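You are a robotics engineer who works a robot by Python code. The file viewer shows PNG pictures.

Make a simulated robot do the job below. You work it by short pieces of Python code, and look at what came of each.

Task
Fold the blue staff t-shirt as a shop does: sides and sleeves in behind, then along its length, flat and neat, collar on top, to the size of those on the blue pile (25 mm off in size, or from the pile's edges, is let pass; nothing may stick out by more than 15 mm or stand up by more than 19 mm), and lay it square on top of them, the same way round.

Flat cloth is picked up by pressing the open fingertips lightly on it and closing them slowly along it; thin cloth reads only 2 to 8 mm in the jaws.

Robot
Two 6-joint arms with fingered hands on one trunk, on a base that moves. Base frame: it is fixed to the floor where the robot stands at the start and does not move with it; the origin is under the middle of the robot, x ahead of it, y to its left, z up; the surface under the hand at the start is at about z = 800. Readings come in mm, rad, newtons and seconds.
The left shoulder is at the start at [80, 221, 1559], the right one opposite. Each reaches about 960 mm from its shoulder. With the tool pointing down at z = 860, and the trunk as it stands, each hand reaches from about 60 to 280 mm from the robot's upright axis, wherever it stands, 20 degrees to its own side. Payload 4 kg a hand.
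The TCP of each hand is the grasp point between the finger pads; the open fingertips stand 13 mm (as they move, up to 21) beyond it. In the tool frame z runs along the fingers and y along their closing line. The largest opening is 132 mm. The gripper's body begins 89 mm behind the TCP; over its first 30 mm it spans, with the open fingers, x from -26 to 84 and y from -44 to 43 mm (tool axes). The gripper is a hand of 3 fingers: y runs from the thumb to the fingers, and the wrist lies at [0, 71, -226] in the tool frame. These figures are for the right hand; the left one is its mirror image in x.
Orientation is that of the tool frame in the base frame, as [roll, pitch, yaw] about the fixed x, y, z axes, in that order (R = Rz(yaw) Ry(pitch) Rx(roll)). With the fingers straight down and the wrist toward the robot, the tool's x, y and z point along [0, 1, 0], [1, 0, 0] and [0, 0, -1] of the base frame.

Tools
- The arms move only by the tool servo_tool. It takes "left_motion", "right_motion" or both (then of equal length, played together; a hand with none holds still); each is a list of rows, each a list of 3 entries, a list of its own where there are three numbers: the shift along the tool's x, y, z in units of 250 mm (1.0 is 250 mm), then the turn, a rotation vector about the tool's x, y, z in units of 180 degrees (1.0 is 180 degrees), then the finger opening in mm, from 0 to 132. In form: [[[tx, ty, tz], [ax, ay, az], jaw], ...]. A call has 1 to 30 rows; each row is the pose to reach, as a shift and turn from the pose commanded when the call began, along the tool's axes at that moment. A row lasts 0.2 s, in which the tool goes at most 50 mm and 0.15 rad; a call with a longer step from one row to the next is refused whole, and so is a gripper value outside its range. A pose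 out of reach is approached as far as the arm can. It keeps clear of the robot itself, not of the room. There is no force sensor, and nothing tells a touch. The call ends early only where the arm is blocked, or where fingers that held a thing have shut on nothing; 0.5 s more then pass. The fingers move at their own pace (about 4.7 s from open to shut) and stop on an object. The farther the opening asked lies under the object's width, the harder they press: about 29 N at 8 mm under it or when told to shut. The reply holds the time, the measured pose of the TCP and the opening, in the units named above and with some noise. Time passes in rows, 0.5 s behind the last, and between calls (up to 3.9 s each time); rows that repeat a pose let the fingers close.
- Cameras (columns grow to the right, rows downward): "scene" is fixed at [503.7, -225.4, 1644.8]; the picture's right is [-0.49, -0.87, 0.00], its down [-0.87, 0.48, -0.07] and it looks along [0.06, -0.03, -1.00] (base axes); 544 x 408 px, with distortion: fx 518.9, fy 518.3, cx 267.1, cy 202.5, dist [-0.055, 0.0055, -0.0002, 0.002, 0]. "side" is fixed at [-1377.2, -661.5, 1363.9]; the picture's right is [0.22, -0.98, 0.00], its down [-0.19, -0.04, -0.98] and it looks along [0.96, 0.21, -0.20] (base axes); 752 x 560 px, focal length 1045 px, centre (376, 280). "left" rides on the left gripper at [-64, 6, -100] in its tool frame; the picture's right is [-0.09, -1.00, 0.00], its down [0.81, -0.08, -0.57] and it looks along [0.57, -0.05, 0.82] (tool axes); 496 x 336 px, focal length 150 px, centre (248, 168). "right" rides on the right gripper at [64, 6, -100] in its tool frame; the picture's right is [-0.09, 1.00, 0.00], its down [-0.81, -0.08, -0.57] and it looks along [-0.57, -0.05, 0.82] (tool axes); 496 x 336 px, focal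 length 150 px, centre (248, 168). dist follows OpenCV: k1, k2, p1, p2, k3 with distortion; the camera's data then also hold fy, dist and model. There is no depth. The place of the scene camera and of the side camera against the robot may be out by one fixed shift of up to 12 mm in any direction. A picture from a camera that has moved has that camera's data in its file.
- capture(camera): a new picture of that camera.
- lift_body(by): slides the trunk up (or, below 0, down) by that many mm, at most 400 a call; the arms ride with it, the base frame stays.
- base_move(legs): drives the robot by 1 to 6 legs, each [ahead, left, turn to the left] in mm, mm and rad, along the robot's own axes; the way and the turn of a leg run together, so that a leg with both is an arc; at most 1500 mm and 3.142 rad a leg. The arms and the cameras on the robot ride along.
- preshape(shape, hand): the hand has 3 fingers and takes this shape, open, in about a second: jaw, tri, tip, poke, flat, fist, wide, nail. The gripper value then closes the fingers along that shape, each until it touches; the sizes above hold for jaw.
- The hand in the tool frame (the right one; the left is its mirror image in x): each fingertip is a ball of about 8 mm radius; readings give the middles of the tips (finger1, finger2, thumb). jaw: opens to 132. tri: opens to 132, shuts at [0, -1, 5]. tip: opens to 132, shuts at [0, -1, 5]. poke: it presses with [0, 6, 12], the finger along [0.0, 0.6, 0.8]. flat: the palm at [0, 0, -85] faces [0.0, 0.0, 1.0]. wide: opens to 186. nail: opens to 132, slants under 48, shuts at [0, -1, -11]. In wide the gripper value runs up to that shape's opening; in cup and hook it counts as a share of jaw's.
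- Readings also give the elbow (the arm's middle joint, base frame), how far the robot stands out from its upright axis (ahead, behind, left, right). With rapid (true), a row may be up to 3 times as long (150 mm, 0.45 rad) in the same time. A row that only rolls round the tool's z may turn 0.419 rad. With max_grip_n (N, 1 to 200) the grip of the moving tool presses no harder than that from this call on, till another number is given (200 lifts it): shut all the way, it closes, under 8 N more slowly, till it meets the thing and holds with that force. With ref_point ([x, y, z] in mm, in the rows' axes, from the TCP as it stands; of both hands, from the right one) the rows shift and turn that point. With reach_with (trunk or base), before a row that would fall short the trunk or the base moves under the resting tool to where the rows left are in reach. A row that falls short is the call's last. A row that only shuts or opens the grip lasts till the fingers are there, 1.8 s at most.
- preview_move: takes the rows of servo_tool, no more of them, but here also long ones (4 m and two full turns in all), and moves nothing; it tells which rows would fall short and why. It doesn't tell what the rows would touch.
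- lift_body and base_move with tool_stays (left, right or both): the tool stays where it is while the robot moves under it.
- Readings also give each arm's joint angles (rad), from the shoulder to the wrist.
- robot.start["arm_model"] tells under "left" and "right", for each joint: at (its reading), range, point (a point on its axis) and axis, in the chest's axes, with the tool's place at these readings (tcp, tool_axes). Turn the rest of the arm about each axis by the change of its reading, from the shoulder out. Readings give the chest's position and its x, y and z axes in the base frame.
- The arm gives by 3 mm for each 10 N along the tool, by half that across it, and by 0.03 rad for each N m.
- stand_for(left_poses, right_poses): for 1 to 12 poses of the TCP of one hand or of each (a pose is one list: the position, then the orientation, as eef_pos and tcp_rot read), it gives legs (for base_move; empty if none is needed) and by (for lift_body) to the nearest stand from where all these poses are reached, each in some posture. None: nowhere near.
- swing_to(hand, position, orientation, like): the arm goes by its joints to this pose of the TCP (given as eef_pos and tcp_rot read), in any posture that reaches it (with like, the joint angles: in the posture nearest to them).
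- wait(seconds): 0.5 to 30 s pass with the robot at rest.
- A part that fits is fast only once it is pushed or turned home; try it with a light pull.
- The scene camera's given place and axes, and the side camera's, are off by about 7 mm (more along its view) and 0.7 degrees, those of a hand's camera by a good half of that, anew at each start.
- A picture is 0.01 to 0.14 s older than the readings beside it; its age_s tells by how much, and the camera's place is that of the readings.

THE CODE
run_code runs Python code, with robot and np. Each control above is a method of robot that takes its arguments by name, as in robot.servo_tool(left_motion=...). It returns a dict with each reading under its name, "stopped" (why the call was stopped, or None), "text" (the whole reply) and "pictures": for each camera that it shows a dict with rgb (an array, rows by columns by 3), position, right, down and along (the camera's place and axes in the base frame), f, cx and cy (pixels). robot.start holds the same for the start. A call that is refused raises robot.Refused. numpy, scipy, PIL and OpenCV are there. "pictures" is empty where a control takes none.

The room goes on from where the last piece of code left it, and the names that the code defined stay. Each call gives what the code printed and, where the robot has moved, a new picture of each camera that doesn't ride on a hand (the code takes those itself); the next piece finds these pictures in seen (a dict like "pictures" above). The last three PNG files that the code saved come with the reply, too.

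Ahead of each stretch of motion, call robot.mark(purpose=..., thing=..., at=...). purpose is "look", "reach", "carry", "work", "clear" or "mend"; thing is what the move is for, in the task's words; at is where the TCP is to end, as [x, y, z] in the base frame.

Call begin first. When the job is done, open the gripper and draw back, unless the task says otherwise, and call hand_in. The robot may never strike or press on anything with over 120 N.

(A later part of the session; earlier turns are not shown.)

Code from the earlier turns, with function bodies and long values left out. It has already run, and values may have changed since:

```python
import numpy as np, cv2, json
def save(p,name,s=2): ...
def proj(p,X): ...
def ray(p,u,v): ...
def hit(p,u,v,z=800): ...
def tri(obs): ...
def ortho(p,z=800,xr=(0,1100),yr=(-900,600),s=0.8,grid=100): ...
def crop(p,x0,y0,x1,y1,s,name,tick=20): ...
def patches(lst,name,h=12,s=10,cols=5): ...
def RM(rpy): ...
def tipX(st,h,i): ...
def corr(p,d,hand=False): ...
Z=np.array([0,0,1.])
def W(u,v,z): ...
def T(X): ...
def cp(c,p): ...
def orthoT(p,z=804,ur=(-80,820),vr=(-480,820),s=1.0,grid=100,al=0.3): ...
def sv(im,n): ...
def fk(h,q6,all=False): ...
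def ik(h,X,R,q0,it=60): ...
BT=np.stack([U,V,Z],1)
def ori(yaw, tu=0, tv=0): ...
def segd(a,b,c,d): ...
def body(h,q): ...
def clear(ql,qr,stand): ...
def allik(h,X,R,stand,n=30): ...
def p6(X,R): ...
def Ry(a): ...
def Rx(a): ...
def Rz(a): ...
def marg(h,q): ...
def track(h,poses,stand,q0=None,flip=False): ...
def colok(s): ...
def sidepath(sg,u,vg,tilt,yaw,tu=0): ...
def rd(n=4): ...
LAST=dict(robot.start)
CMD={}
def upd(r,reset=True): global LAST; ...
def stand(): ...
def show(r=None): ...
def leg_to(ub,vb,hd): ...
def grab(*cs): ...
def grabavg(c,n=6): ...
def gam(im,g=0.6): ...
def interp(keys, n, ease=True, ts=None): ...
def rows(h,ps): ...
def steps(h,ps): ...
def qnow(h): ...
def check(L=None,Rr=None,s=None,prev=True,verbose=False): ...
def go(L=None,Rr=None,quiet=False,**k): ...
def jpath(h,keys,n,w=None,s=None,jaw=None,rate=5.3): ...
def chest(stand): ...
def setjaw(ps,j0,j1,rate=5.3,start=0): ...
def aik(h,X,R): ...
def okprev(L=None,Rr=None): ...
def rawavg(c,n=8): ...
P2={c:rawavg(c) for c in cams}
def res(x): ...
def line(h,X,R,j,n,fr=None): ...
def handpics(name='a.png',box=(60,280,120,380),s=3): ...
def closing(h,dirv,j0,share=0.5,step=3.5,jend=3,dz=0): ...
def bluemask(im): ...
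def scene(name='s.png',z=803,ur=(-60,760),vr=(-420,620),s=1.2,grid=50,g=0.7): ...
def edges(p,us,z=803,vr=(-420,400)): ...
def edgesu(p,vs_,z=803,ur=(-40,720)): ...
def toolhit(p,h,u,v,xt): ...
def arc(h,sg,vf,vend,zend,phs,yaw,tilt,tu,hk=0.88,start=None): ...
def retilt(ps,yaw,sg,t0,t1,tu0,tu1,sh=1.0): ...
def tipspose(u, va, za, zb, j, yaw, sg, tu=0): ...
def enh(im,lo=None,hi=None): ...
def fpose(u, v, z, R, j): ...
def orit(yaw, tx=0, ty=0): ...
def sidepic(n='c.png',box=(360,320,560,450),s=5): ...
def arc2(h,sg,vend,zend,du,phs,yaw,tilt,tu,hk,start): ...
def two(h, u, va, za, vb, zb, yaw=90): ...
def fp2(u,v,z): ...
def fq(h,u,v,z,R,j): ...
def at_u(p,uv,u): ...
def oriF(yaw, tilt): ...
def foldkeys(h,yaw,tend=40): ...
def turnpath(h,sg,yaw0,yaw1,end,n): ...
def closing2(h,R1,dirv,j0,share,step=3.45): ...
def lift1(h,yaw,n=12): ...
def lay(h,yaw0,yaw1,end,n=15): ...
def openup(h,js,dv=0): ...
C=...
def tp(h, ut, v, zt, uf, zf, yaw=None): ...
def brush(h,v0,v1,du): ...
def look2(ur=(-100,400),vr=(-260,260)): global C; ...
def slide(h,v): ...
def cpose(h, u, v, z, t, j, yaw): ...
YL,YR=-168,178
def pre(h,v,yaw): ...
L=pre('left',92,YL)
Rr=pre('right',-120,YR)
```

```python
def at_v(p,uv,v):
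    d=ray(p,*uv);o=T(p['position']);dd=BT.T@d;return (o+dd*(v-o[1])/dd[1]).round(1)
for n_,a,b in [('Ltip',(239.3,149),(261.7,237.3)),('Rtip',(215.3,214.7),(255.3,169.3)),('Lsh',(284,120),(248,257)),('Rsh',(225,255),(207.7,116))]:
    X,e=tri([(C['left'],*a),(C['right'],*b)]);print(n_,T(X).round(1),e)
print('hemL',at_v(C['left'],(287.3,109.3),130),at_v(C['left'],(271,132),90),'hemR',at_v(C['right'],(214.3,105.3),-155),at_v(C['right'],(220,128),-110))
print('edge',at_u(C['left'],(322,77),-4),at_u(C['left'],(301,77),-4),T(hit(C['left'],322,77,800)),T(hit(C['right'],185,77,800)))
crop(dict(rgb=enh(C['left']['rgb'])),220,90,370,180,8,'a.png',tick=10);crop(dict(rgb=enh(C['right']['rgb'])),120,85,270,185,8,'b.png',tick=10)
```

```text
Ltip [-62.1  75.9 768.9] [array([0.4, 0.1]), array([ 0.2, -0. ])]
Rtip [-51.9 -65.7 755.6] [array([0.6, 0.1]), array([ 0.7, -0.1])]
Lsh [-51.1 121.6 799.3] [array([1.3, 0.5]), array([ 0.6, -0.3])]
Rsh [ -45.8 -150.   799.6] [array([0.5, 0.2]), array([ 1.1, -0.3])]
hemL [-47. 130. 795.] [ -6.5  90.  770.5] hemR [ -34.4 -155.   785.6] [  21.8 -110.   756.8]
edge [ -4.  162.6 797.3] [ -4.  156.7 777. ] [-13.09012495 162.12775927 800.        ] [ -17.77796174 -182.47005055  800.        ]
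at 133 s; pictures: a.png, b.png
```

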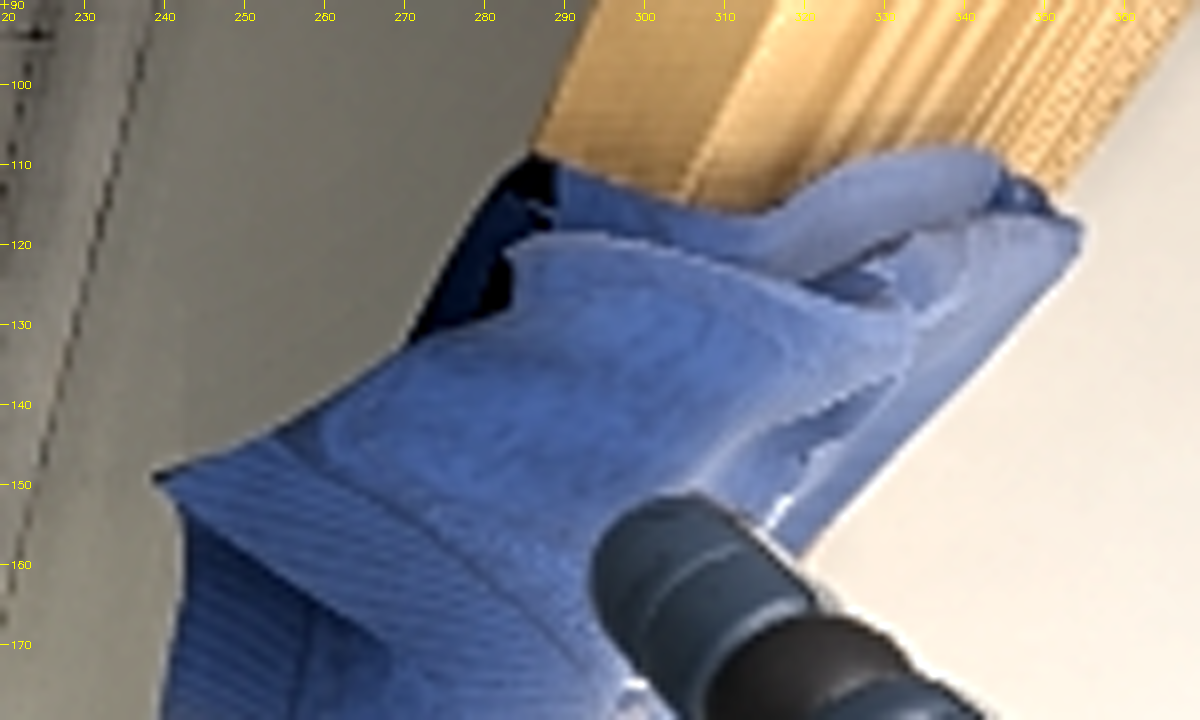

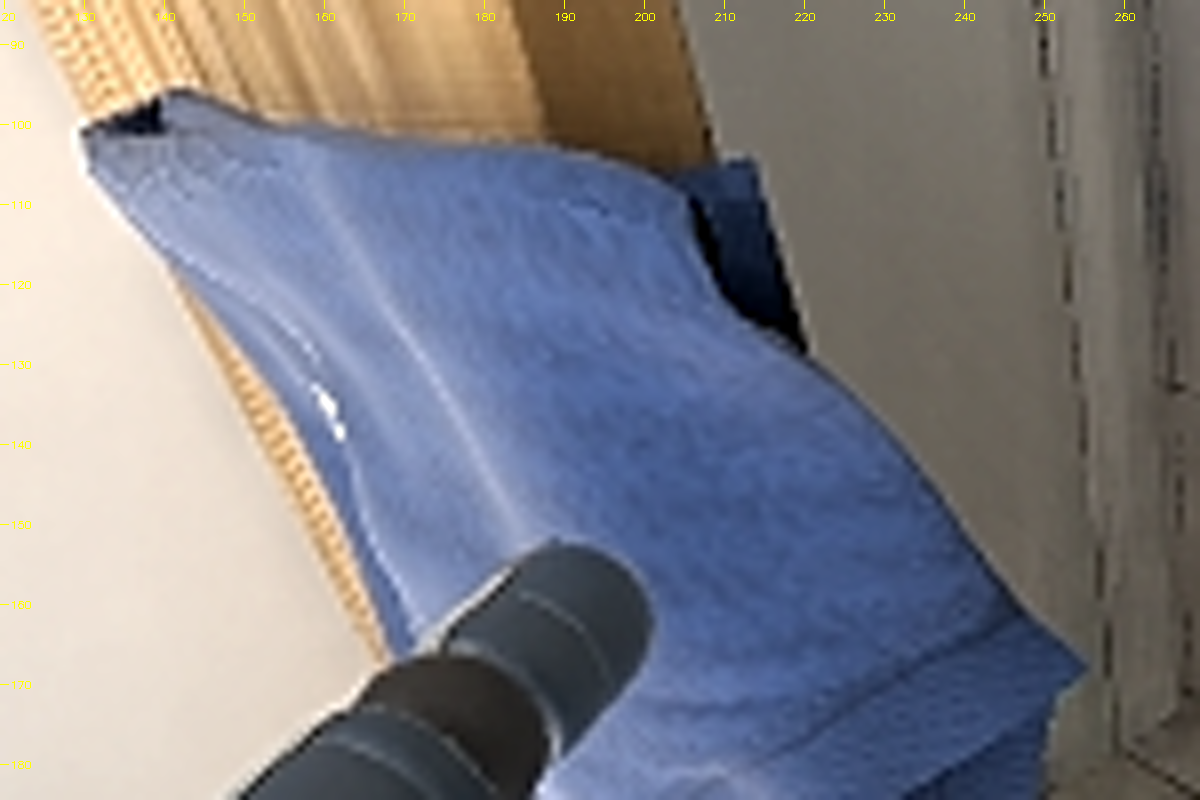

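```python
def clamp(h,v,yaw):
    ks=[CMD[h],tp(h,-38,v,842,-85,752,yaw),tp(h,22,v,844,-21,752,yaw)]
    a=interp(ks,9)
    b=[]
    for f in np.arange(1,18)/17:
        d=101.5+(17-101.5)*f;t=np.radians(65-10*f);zf=752+42*min(1,f*1.6)
        b.append(tp(h,-21+d*np.cos(t),v,zf+d*np.sin(t),-21,zf,yaw))
    e=b[-1]
    return a+b+[(e[0]+e[1][:,1]*1.5,e[1],0.)]*3
L=clamp('left',96,YL);Rr=clamp('right',-122,YR)
L=[(p[0],p[1],max(0.,round(p[2],1))) for p in L];Rr=[(p[0],p[1],max(0.,round(p[2],1))) for p in Rr]
print([round(p[2]) for p in L])
check(L,Rr,prev=False)
if okprev(L,Rr):
    robot.mark(purpose='reach',thing='collar end of the folded t-shirt',at=L[-1][0].tolist())
    go(L,Rr,max_grip_n=16);look2()
```

```text
[73, 76, 79, 82, 84, 84, 84, 85, 85, 80, 75, 70, 65, 60, 55, 50, 45, 40, 35, 30, 25, 20, 15, 10, 5, 0, 0, 0, 0]
left steps (np.float64(18.4), 0.053) margins [0.54, 0.57, 0.59, 0.61, 0.63, 0.65, 0.67, 0.7, 0.71, 0.71, 0.7, 0.7, 0.69, 0.69, 0.69, 0.68, 0.66, 0.65, 0.63, 0.62, 0.62, 0.62, 0.61, 0.61, 0.6, 0.59, 0.59, 0.59, 0.59] ('dq', np.float64(0.08))
right steps (np.float64(18.4), 0.053) margins [0.46, 0.47, 0.48, 0.5, 0.53, 0.55, 0.58, 0.62, 0.64, 0.63, 0.63, 0.62, 0.62, 0.61, 0.61, 0.6, 0.6, 0.6, 0.59, 0.59, 0.58, 0.58, 0.58, 0.57, 0.56, 0.55, 0.56, 0.56, 0.56] ('dq', np.float64(0.09))
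clear arms/column/wall (48, 116, 681)
t 139.4 stopped None stand [-447.     1.3   -0.5 -249.6]
  left [-22.5  94.5 806.3] cmd [-20.8  93.8 802.4] rot err [ 0.01   0.004 -0.004] grip 13.4 q [-0.84 -0.51  1.98 -1.68 -0.98 -1.26]
     tips [[-27.1, 104.6, 794.8], [-23.5, 81.9, 799.6], [-14.4, 96.3, 815.0]] tz [3.4, 3.3, 1.1]
  right [ -20.8 -121.6  805.9] cmd [ -20.9 -121.6  802.2] rot err [0.011 0.    0.004] grip 16.0 q [-0.7  -0.57  2.   -1.78 -0.74 -1.29]
     tips [[-24.8, -133.6, 794.7], [-24.7, -108.7, 794.5], [-12.3, -122.1, 814.1]] tz [3.7, 3.9, 1.7]
at 143 s; pictures: scene, side, a.png, s.png, c.png
```

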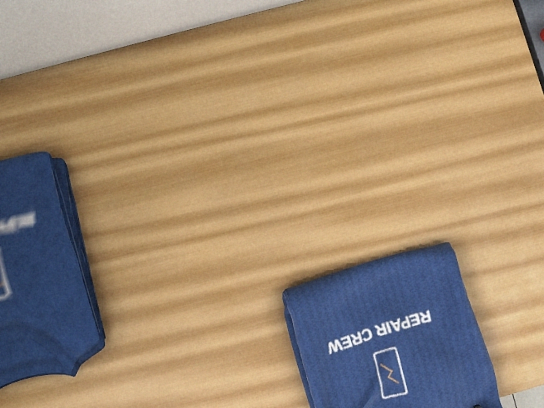

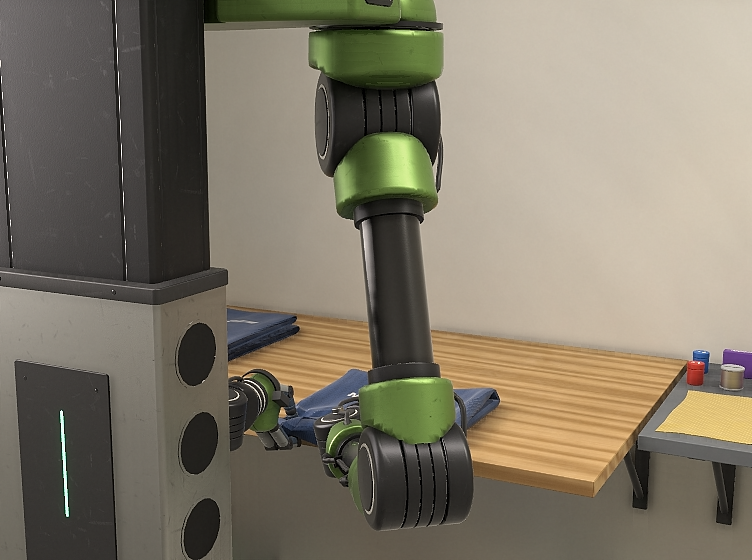

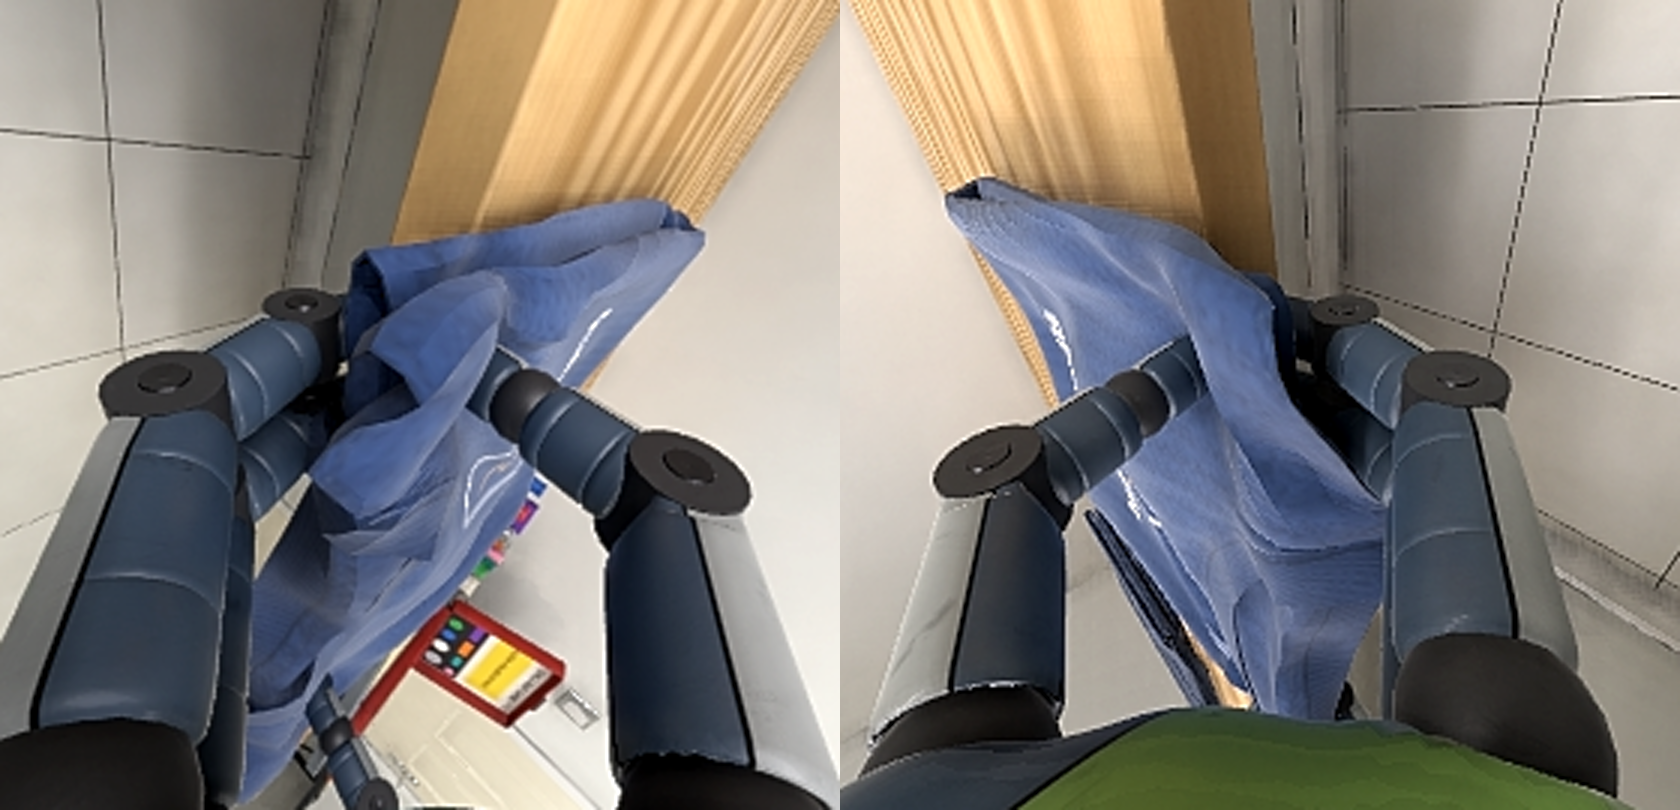

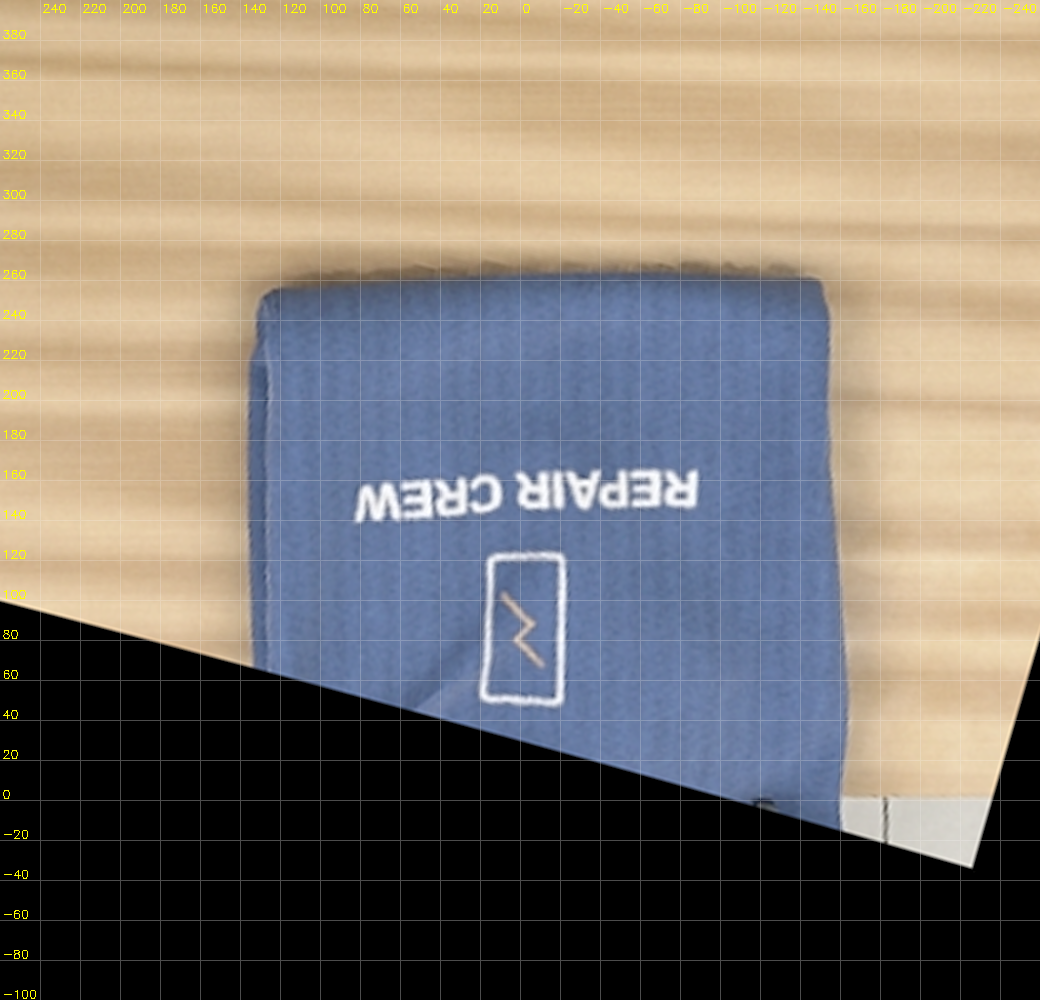

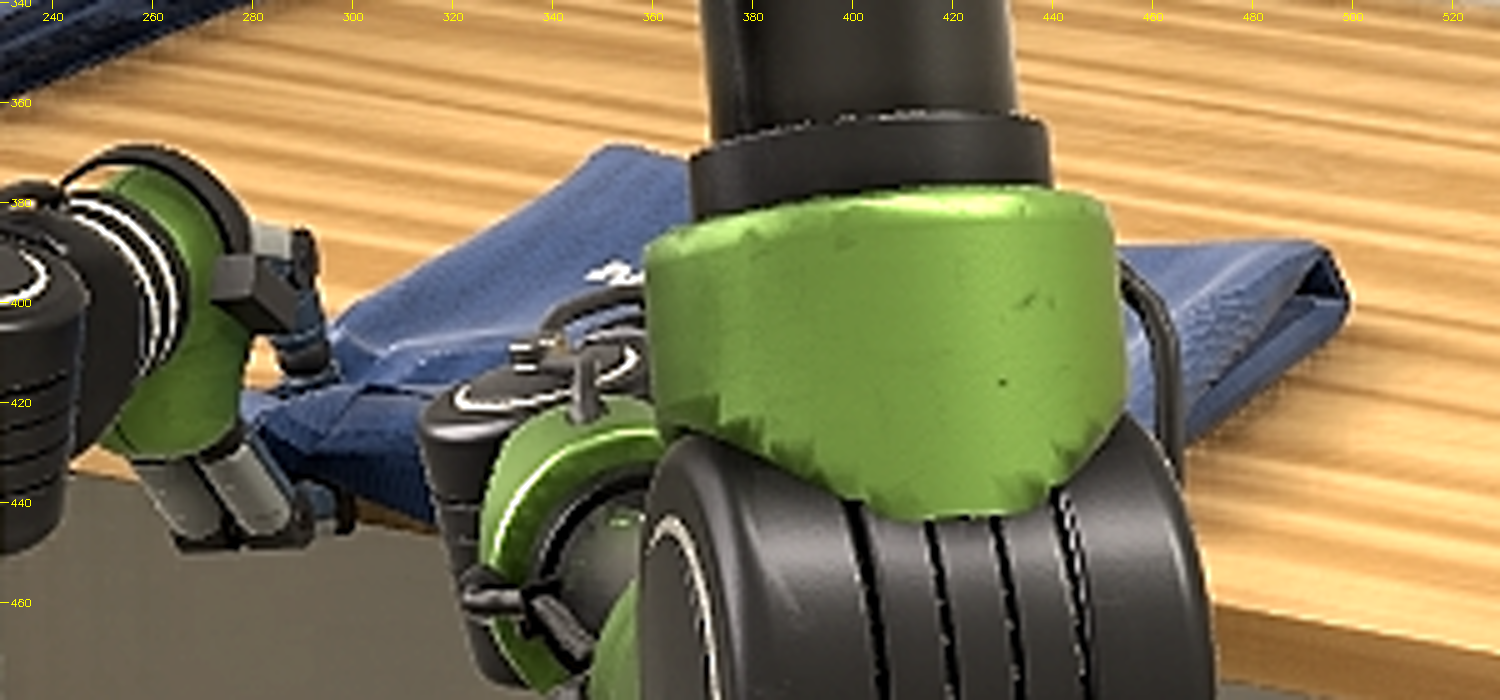

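```python
RR2=cp('right',P2['right'])
for uv in [(0,237),(115,299),(0,261),(100,307),(0,287),(80,318)]: print(uv,at_v(RR2,uv,775),at_v(RR2,uv,730))
print(LAST['stands out'])
def laykeys(h,yaw,vf,uf,t0=10,t1=40):
    ks=[(572,1150,t0),(572,1120,t0),(540,1050,14),(470,975,20),(400,915,28),(335,872,35),(uf,853,t1)]
    return [(W(u,vf,z),ori(yaw,t)) for u,z,t in ks]
for s in [(-200,400,0,-250),(-200,420,0,-250),(-150,410,0,-200),(-250,410,0,-250),(-250,410,0,-150)]:
    for yl in (-168,-160):
        a=track('left',laykeys('left',yl,676,286),s,np.array([0,0.5,1.9,0,-1.5,-2.8]));b=track('right',laykeys('right',178,460,287),s,np.array([-0.4,0.5,1.9,-0.3,-1.5,-2.6]))
        print(s,yl,a and round(a[0],2),b and round(b[0],2),clear(a[1],b[1],s) if a and b else '')
s=(-200,410,0,-250)
print(track('left',laykeys('left',-160,676,286),s,np.array([0,0.5,1.9,0,-1.5,-2.8]))[1].round(2))
print(track('right',laykeys('right',178,460,287),s,np.array([-0.4,0.5,1.9,-0.3,-1.5,-2.6]))[1].round(2))
```

```text
(0, 237) [-163.5  775.   933.3] [-142.7  730.   948.1]
(115, 299) [-592.5  775.   931.8] [-538.   730.   946.8]
(0, 261) [-204.8  775.   964.6] [-180.8  730.   977. ]
(100, 307) [-545.2  775.   965.4] [-494.5  730.   977.7]
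(0, 287) [-248.9  775.   998.1] [-221.4  730.  1007.9]
(80, 318) [-495.3  775.  1002. ] [-448.4  730.  1011.5]
[450.0, 290.0, 410.0, 410.0]
(-200, 400, 0, -250) -168 -0.14 0.24 (59, 22, 106)
(-200, 400, 0, -250) -160 0.1 0.24 (49, 27, 106)
(-200, 420, 0, -250) -168 0.0 0.21 (59, 31, 106)
(-200, 420, 0, -250) -160 0.12 0.21 (49, 37, 106)
(-150, 410, 0, -200) -168 -0.29 0.23 (59, 4, 106)
(-150, 410, 0, -200) -160 0.1 0.23 (49, 15, 106)
(-250, 410, 0, -250) -168 0.01 0.27 (59, 63, 106)
(-250, 410, 0, -250) -160 0.14 0.27 (49, 66, 106)
(-250, 410, 0, -150) -168 0.02 0.32 (59, 64, 105)
(-250, 410, 0, -150) -160 0.11 0.32 (49, 67, 105)
[[ 0.03  0.99  1.44 -0.2  -1.56 -2.89]
 [ 0.03  0.93  1.45 -0.2  -1.52 -2.88]
 [ 0.04  0.7   1.65 -0.2  -1.42 -2.86]
 [ 0.04  0.36  1.93 -0.19 -1.26 -2.83]
 [ 0.06  0.03  2.11 -0.21 -0.98 -2.77]
 [ 0.07 -0.26  2.19 -0.25 -0.66 -2.69]
 [ 0.1  -0.45  2.23 -0.33 -0.41 -2.59]]
[[-0.44  1.12  1.13 -0.36 -1.43 -2.77]
 [-0.44  1.07  1.14 -0.36 -1.4  -2.76]
 [-0.47  0.84  1.37 -0.41 -1.33 -2.73]
 [-0.55  0.52  1.65 -0.52 -1.24 -2.64]
 [-0.66  0.24  1.83 -0.72 -1.1  -2.45]
 [-0.79  0.03  1.9  -0.99 -1.01 -2.19]
 [-0.92 -0.09  1.93 -1.2  -1.02 -1.97]]
at 143 s; pictures: none, as the robot has not moved
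```

```python
def liftup(h,y0,y1):
    t=T(np.array(LAST[h+'_eef_pos']));v=t[1]
    ks=[CMD[h],(W(-18,v,845),ori(y0,47),0),(W(18,v,955),ori(y0,30),0),(W(88,v,1058),ori((y0+y1)/2,17),0),(W(165,v+15,1140),ori(y1,10),0),(W(215,v+110,1185),ori(y1,9),0)]
    return interp(ks,24)
L=liftup('left',YL,-163);Rr=liftup('right',YR,178)
Rr=[(Rr[i][0],Rr[i][1],0.) for i in range(24)]
print([round(np.linalg.norm(a[0]-b[0])) for a,b in zip(L,Rr)])
check(L,Rr,prev=False)
if okprev(L,Rr):
    robot.mark(purpose='carry',thing='folded t-shirt to the blue pile',at=W(286,676,853).tolist())
    go(L,Rr);C=handpics(box=(0,336,0,496),s=1.6);save(grabavg('scene',3),'s.png');crop(dict(rgb=enh(grabavg('side',4)['rgb'])),200,120,520,440,3,'c.png')
```

```text
[216, 216, 216, 217, 216, 216, 216, 216, 216, 216, 216, 216, 216, 216, 216, 216, 216, 216, 216, 216, 216, 216, 216, 216]
left steps (np.float64(26.3), 0.059) margins [0.55, 0.47, 0.38, 0.3, 0.23, 0.18, 0.14, 0.12, 0.11, 0.12, 0.15, 0.19, 0.23, 0.2, 0.17, 0.14, 0.11, 0.09, 0.09, 0.1, 0.09, 0.08, 0.07, 0.06] ('dq', np.float64(0.19))
right steps (np.float64(26.3), 0.059) margins [0.52, 0.44, 0.35, 0.26, 0.19, 0.13, 0.1, 0.07, 0.07, 0.08, 0.07, 0.04, 0.02, 0.0, -0.01, -0.02, -0.02, -0.02, -0.01, -0.0, 0.02, 0.04, 0.07, 0.08] ('dq', np.float64(0.27))
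clear arms/column/wall (53, 101, 463)
t 148.7 stopped None stand [-447.     1.3   -0.5 -249.7]
  left [ 213.9  206.1 1185. ] cmd [ 215.   204.5 1185. ] rot err [ 0.005  0.004 -0.   ] grip 11.3 q [-0.07  0.87  1.89 -0.25 -1.92 -2.95]
     tips [[199.9, 213.7, 1178.5], [208.9, 191.4, 1180.2], [223.4, 209.6, 1184.6]] tz [4.1, 4.0, 1.9]
  right [ 214.7  -11.1 1185.3] cmd [ 215.   -11.6 1185. ] rot err [0.004 0.003 0.003] grip 13.3 q [-0.43  0.93  1.72 -0.36 -1.83 -2.92]
     tips [[203.5, -22.3, 1179.7], [204.6, 1.3, 1179.6], [224.7, -11.4, 1186.3]] tz [3.8, 4.0, 0.6]
at 149 s; pictures: scene, side, a.png, s.png, c.png
```

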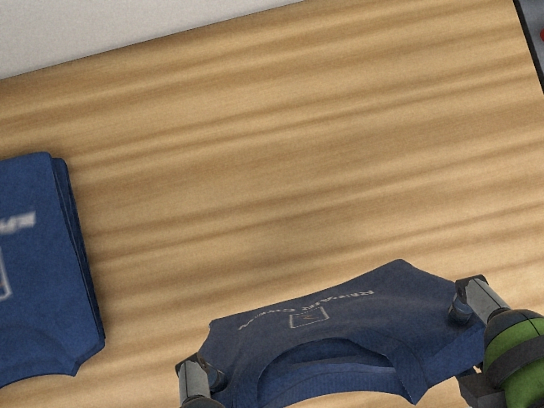

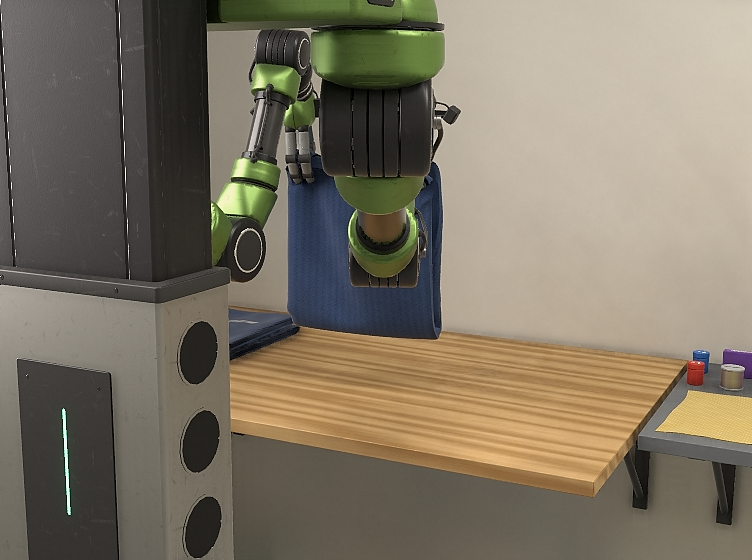

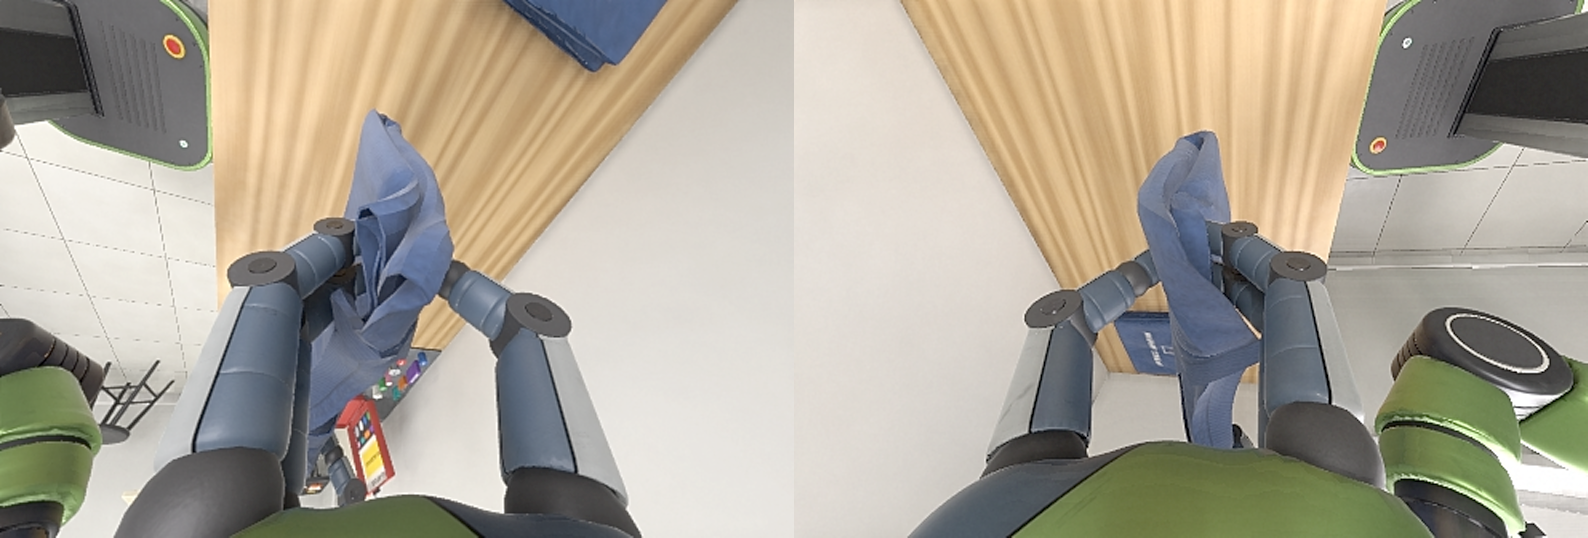

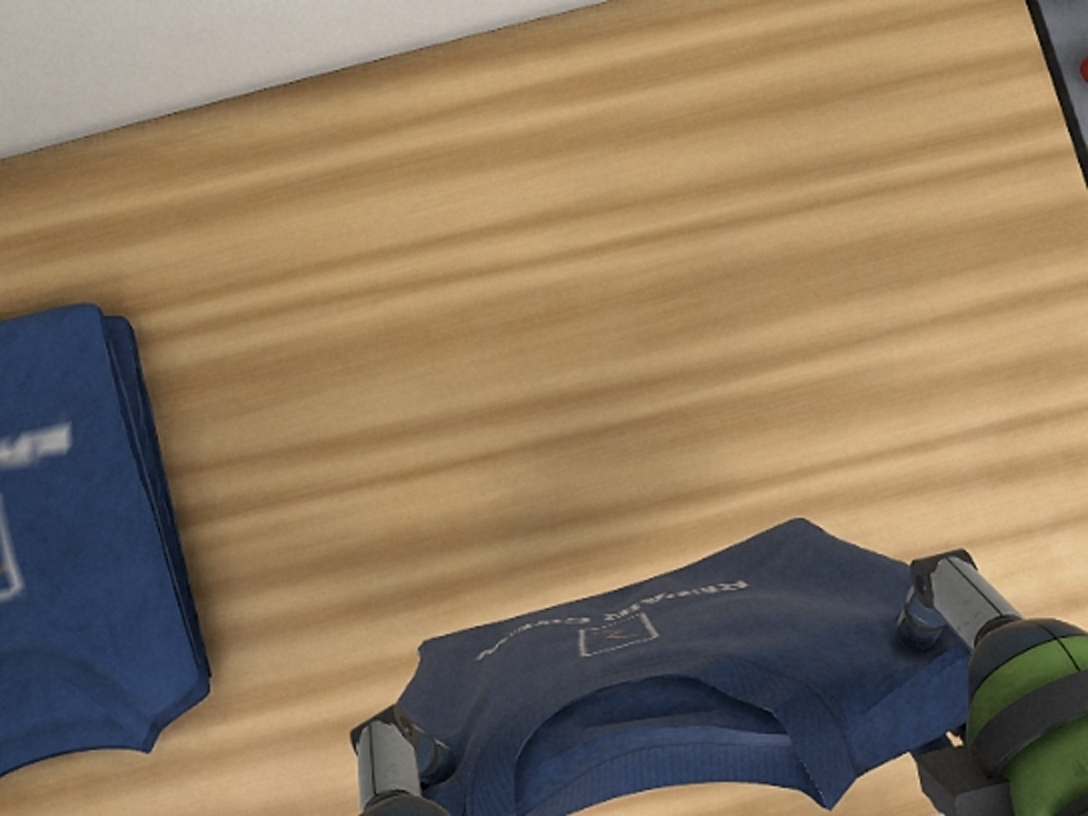

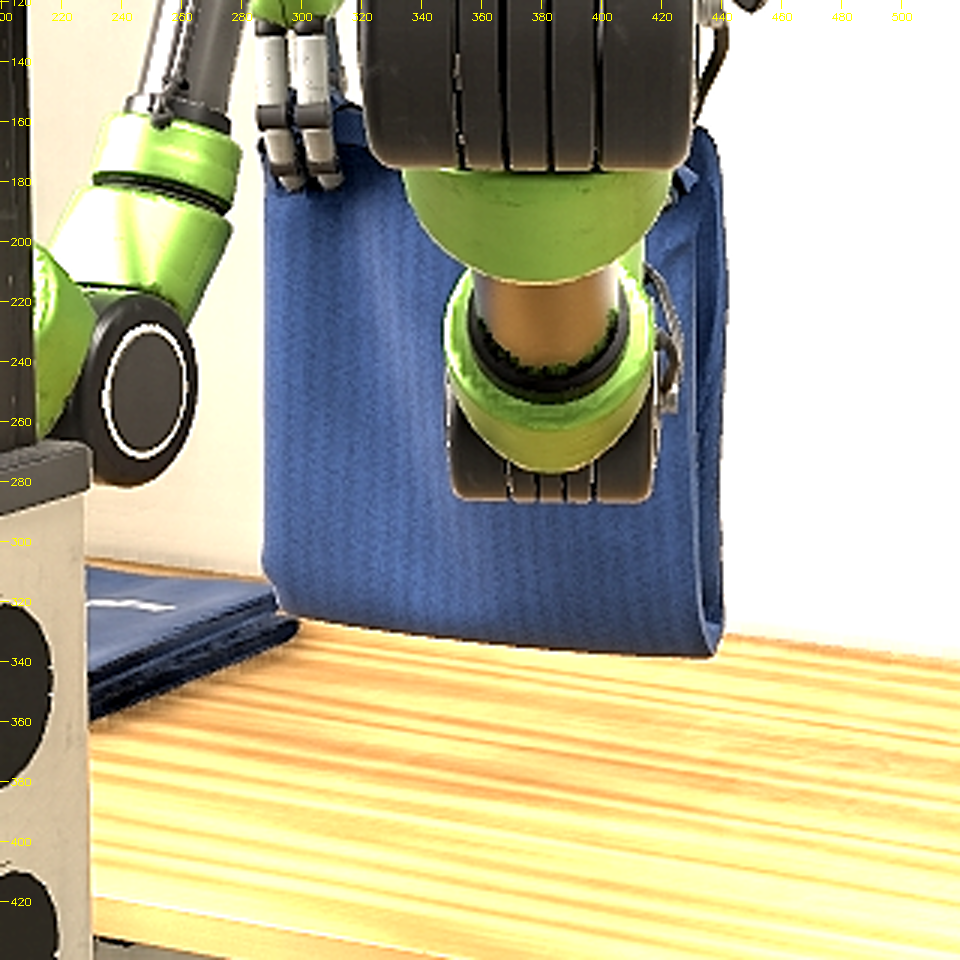

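```python
show()
print(stand())
```

```text
t 148.7 stopped None stand [-447.     1.3   -0.5 -249.7]
  left [ 213.9  206.1 1185. ] cmd [ 215.   204.5 1185. ] rot err [ 0.005  0.004 -0.   ] grip 11.3 q [-0.07  0.87  1.89 -0.25 -1.92 -2.95]
     tips [[199.9, 213.7, 1178.5], [208.9, 191.4, 1180.2], [223.4, 209.6, 1184.6]] tz [4.1, 4.0, 1.9]
  right [ 214.7  -11.1 1185.3] cmd [ 215.   -11.6 1185. ] rot err [0.004 0.003 0.003] grip 13.3 q [-0.43  0.93  1.72 -0.36 -1.83 -2.92]
     tips [[203.5, -22.3, 1179.7], [204.6, 1.3, 1179.6], [224.7, -11.4, 1186.3]] tz [3.8, 4.0, 0.6]
(np.float64(-446.99249704967764), np.float64(1.2940305730245414), np.float64(-0.5239448782705803), -249.69999999999982)
at 149 s; pictures: none, as the robot has not moved
```

```python
p=scene('s.png',z=833,ur=(100,720),vr=(-200,800),s=1.2,grid=50)
q=grabavg('side',4);sv(cv2.resize(enh(q['rgb']),None,fx=1.6,fy=1.6,interpolation=cv2.INTER_CUBIC),'c.png')
C={c:grabavg(c,4) for c in ('left','right')}
sv(np.hstack([cv2.resize(enh(C[c]['rgb']),None,fx=1.8,fy=1.8,interpolation=cv2.INTER_CUBIC) for c in C]),'a.png')
print(leg_to(-250,403,0))
print({k:v for k,v in LAST.items() if k not in('pictures','text')})
```

```text
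[195.1544114709357, 402.60387527236446, 0.00914456322478252]
{'stopped': None, 'time': 148.7, 'left_eef_pos': [408.3, -134.5, 1185.0], 'left_tcp_rot': [-2.986, -0.05, -1.519], 'left_grip_width': 11.3, 'left_shape': 'jaw', 'left_fingertips': [[-11.7, 12.0, 4.1], [12.3, 9.8, 4.0], [-0.7, -9.9, 1.9]], 'left_joint angles': [-0.068, 0.869, 0.0, 1.89, -0.253, -1.916, -2.95], 'left_elbow': [143.0, -79.0, 1096.0], 'right_eef_pos': [357.2, -345.6, 1185.3], 'right_tcp_rot': [-2.981, 0.003, -1.85], 'right_grip_width': 13.3, 'right_shape': 'jaw', 'right_fingertips': [[11.6, 11.5, 3.8], [-12.0, 11.3, 4.0], [-0.1, -10.1, 0.6]], 'right_joint angles': [-0.428, 0.929, 0.0, 1.723, -0.356, -1.827, -2.918], 'right_elbow': [59.0, -353.0, 1115.0], "left joints allow a turn about the tool's z of": [0.0, -0.524], "right joints allow a turn about the tool's z of": [0.698, 0.0], 'trunk travel left (down, up)': [-562.0, 278.0], 'robot x, y, heading': [-282.4, -175.7, -0.25], 'stands out': [720.0, 290.0, 300.0, 320.0], 'chest position': [-278.6, -179.6, 1308.9], 'chest axes': [[0.9709, -0.2395, -0.0037], [0.2395, 0.9709, -0.0006], [0.0038, -0.0003, 1.0]]}
at 149 s; pictures: s.png, c.png, a.png
```

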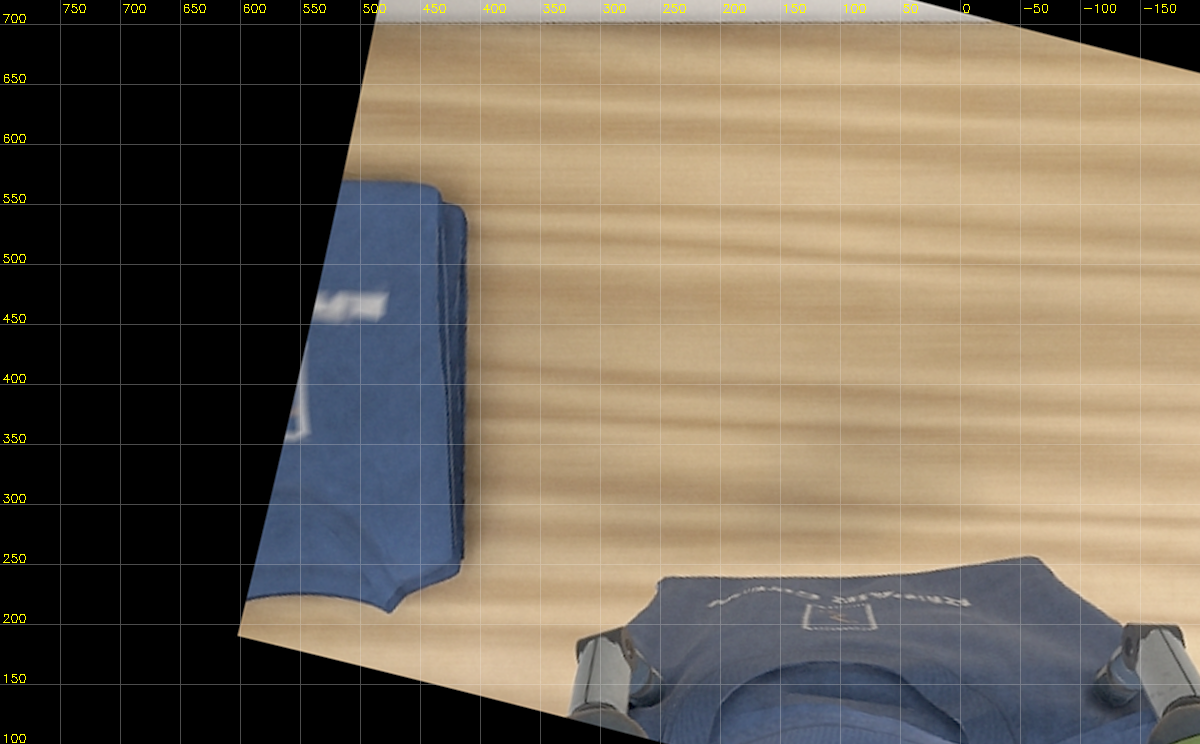

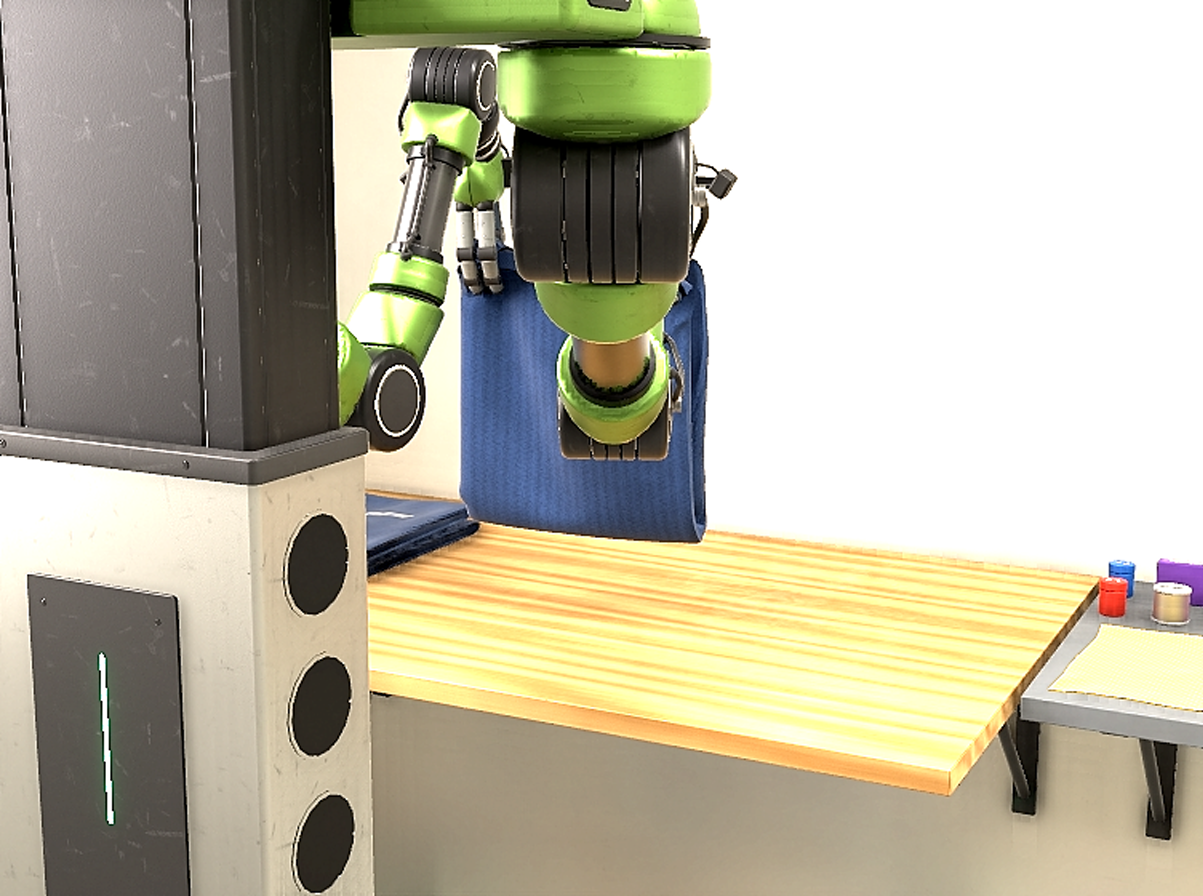

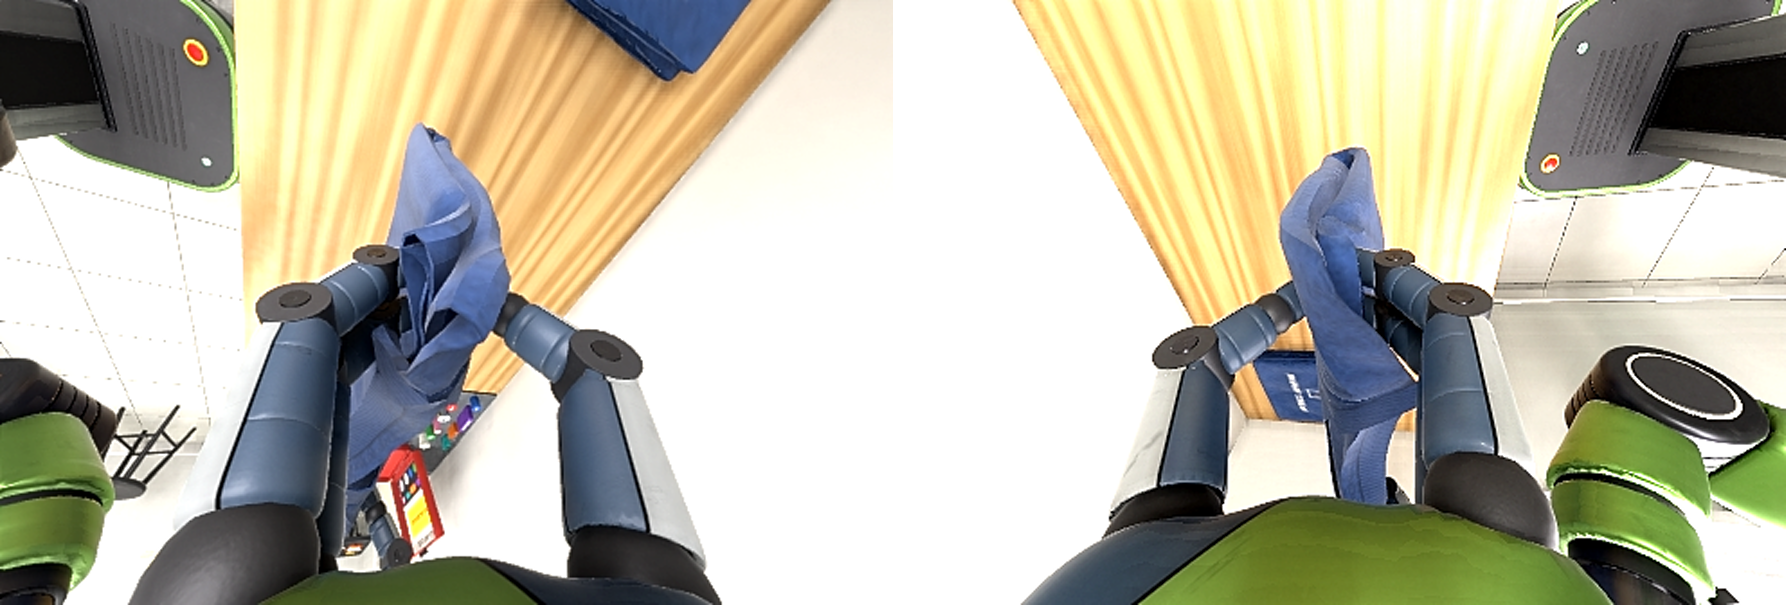

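```python
robot.mark(purpose='carry',thing='folded blue staff t-shirt',at=W(411,608,1185).round().tolist())
r=robot.base_move(legs=[leg_to(-250,403,0)]);upd(r)
for h in CMD: CMD[h]=(CMD[h][0],CMD[h][1],0.)
show();print(r['stands out'])
p=scene('s.png',z=833,ur=(100,720),vr=(200,800),s=1.5,grid=50)
C={c:grabavg(c,4) for c in ('left','right')}
sv(np.hstack([cv2.resize(enh(C[c]['rgb']),None,fx=1.8,fy=1.8,interpolation=cv2.INTER_CUBIC) for c in C]),'a.png')
```

```text
t 152.7 stopped None stand [-255.6  411.3    0.7 -249.6]
  left [ 402.2  627.2 1185.7] cmd [ 402.2  627.2 1185.7] rot err [0. 0. 0.] grip 11.3 q [-0.07  0.87  1.88 -0.26 -1.92 -2.95]
     tips [[388.1, 634.8, 1179.3], [397.2, 612.6, 1180.9], [411.6, 630.9, 1185.3]] tz [4.1, 4.0, 1.9]
  right [ 405.1  409.9 1185.8] cmd [ 405.1  409.9 1185.8] rot err [0. 0. 0.] grip 13.3 q [-0.43  0.93  1.72 -0.36 -1.83 -2.92]
     tips [[394.1, 398.7, 1180.1], [394.9, 422.2, 1180.1], [415.2, 409.8, 1186.8]] tz [3.8, 4.0, 0.6]
[710.0, 290.0, 300.0, 320.0]
at 156 s; pictures: scene, side, s.png, a.png
```

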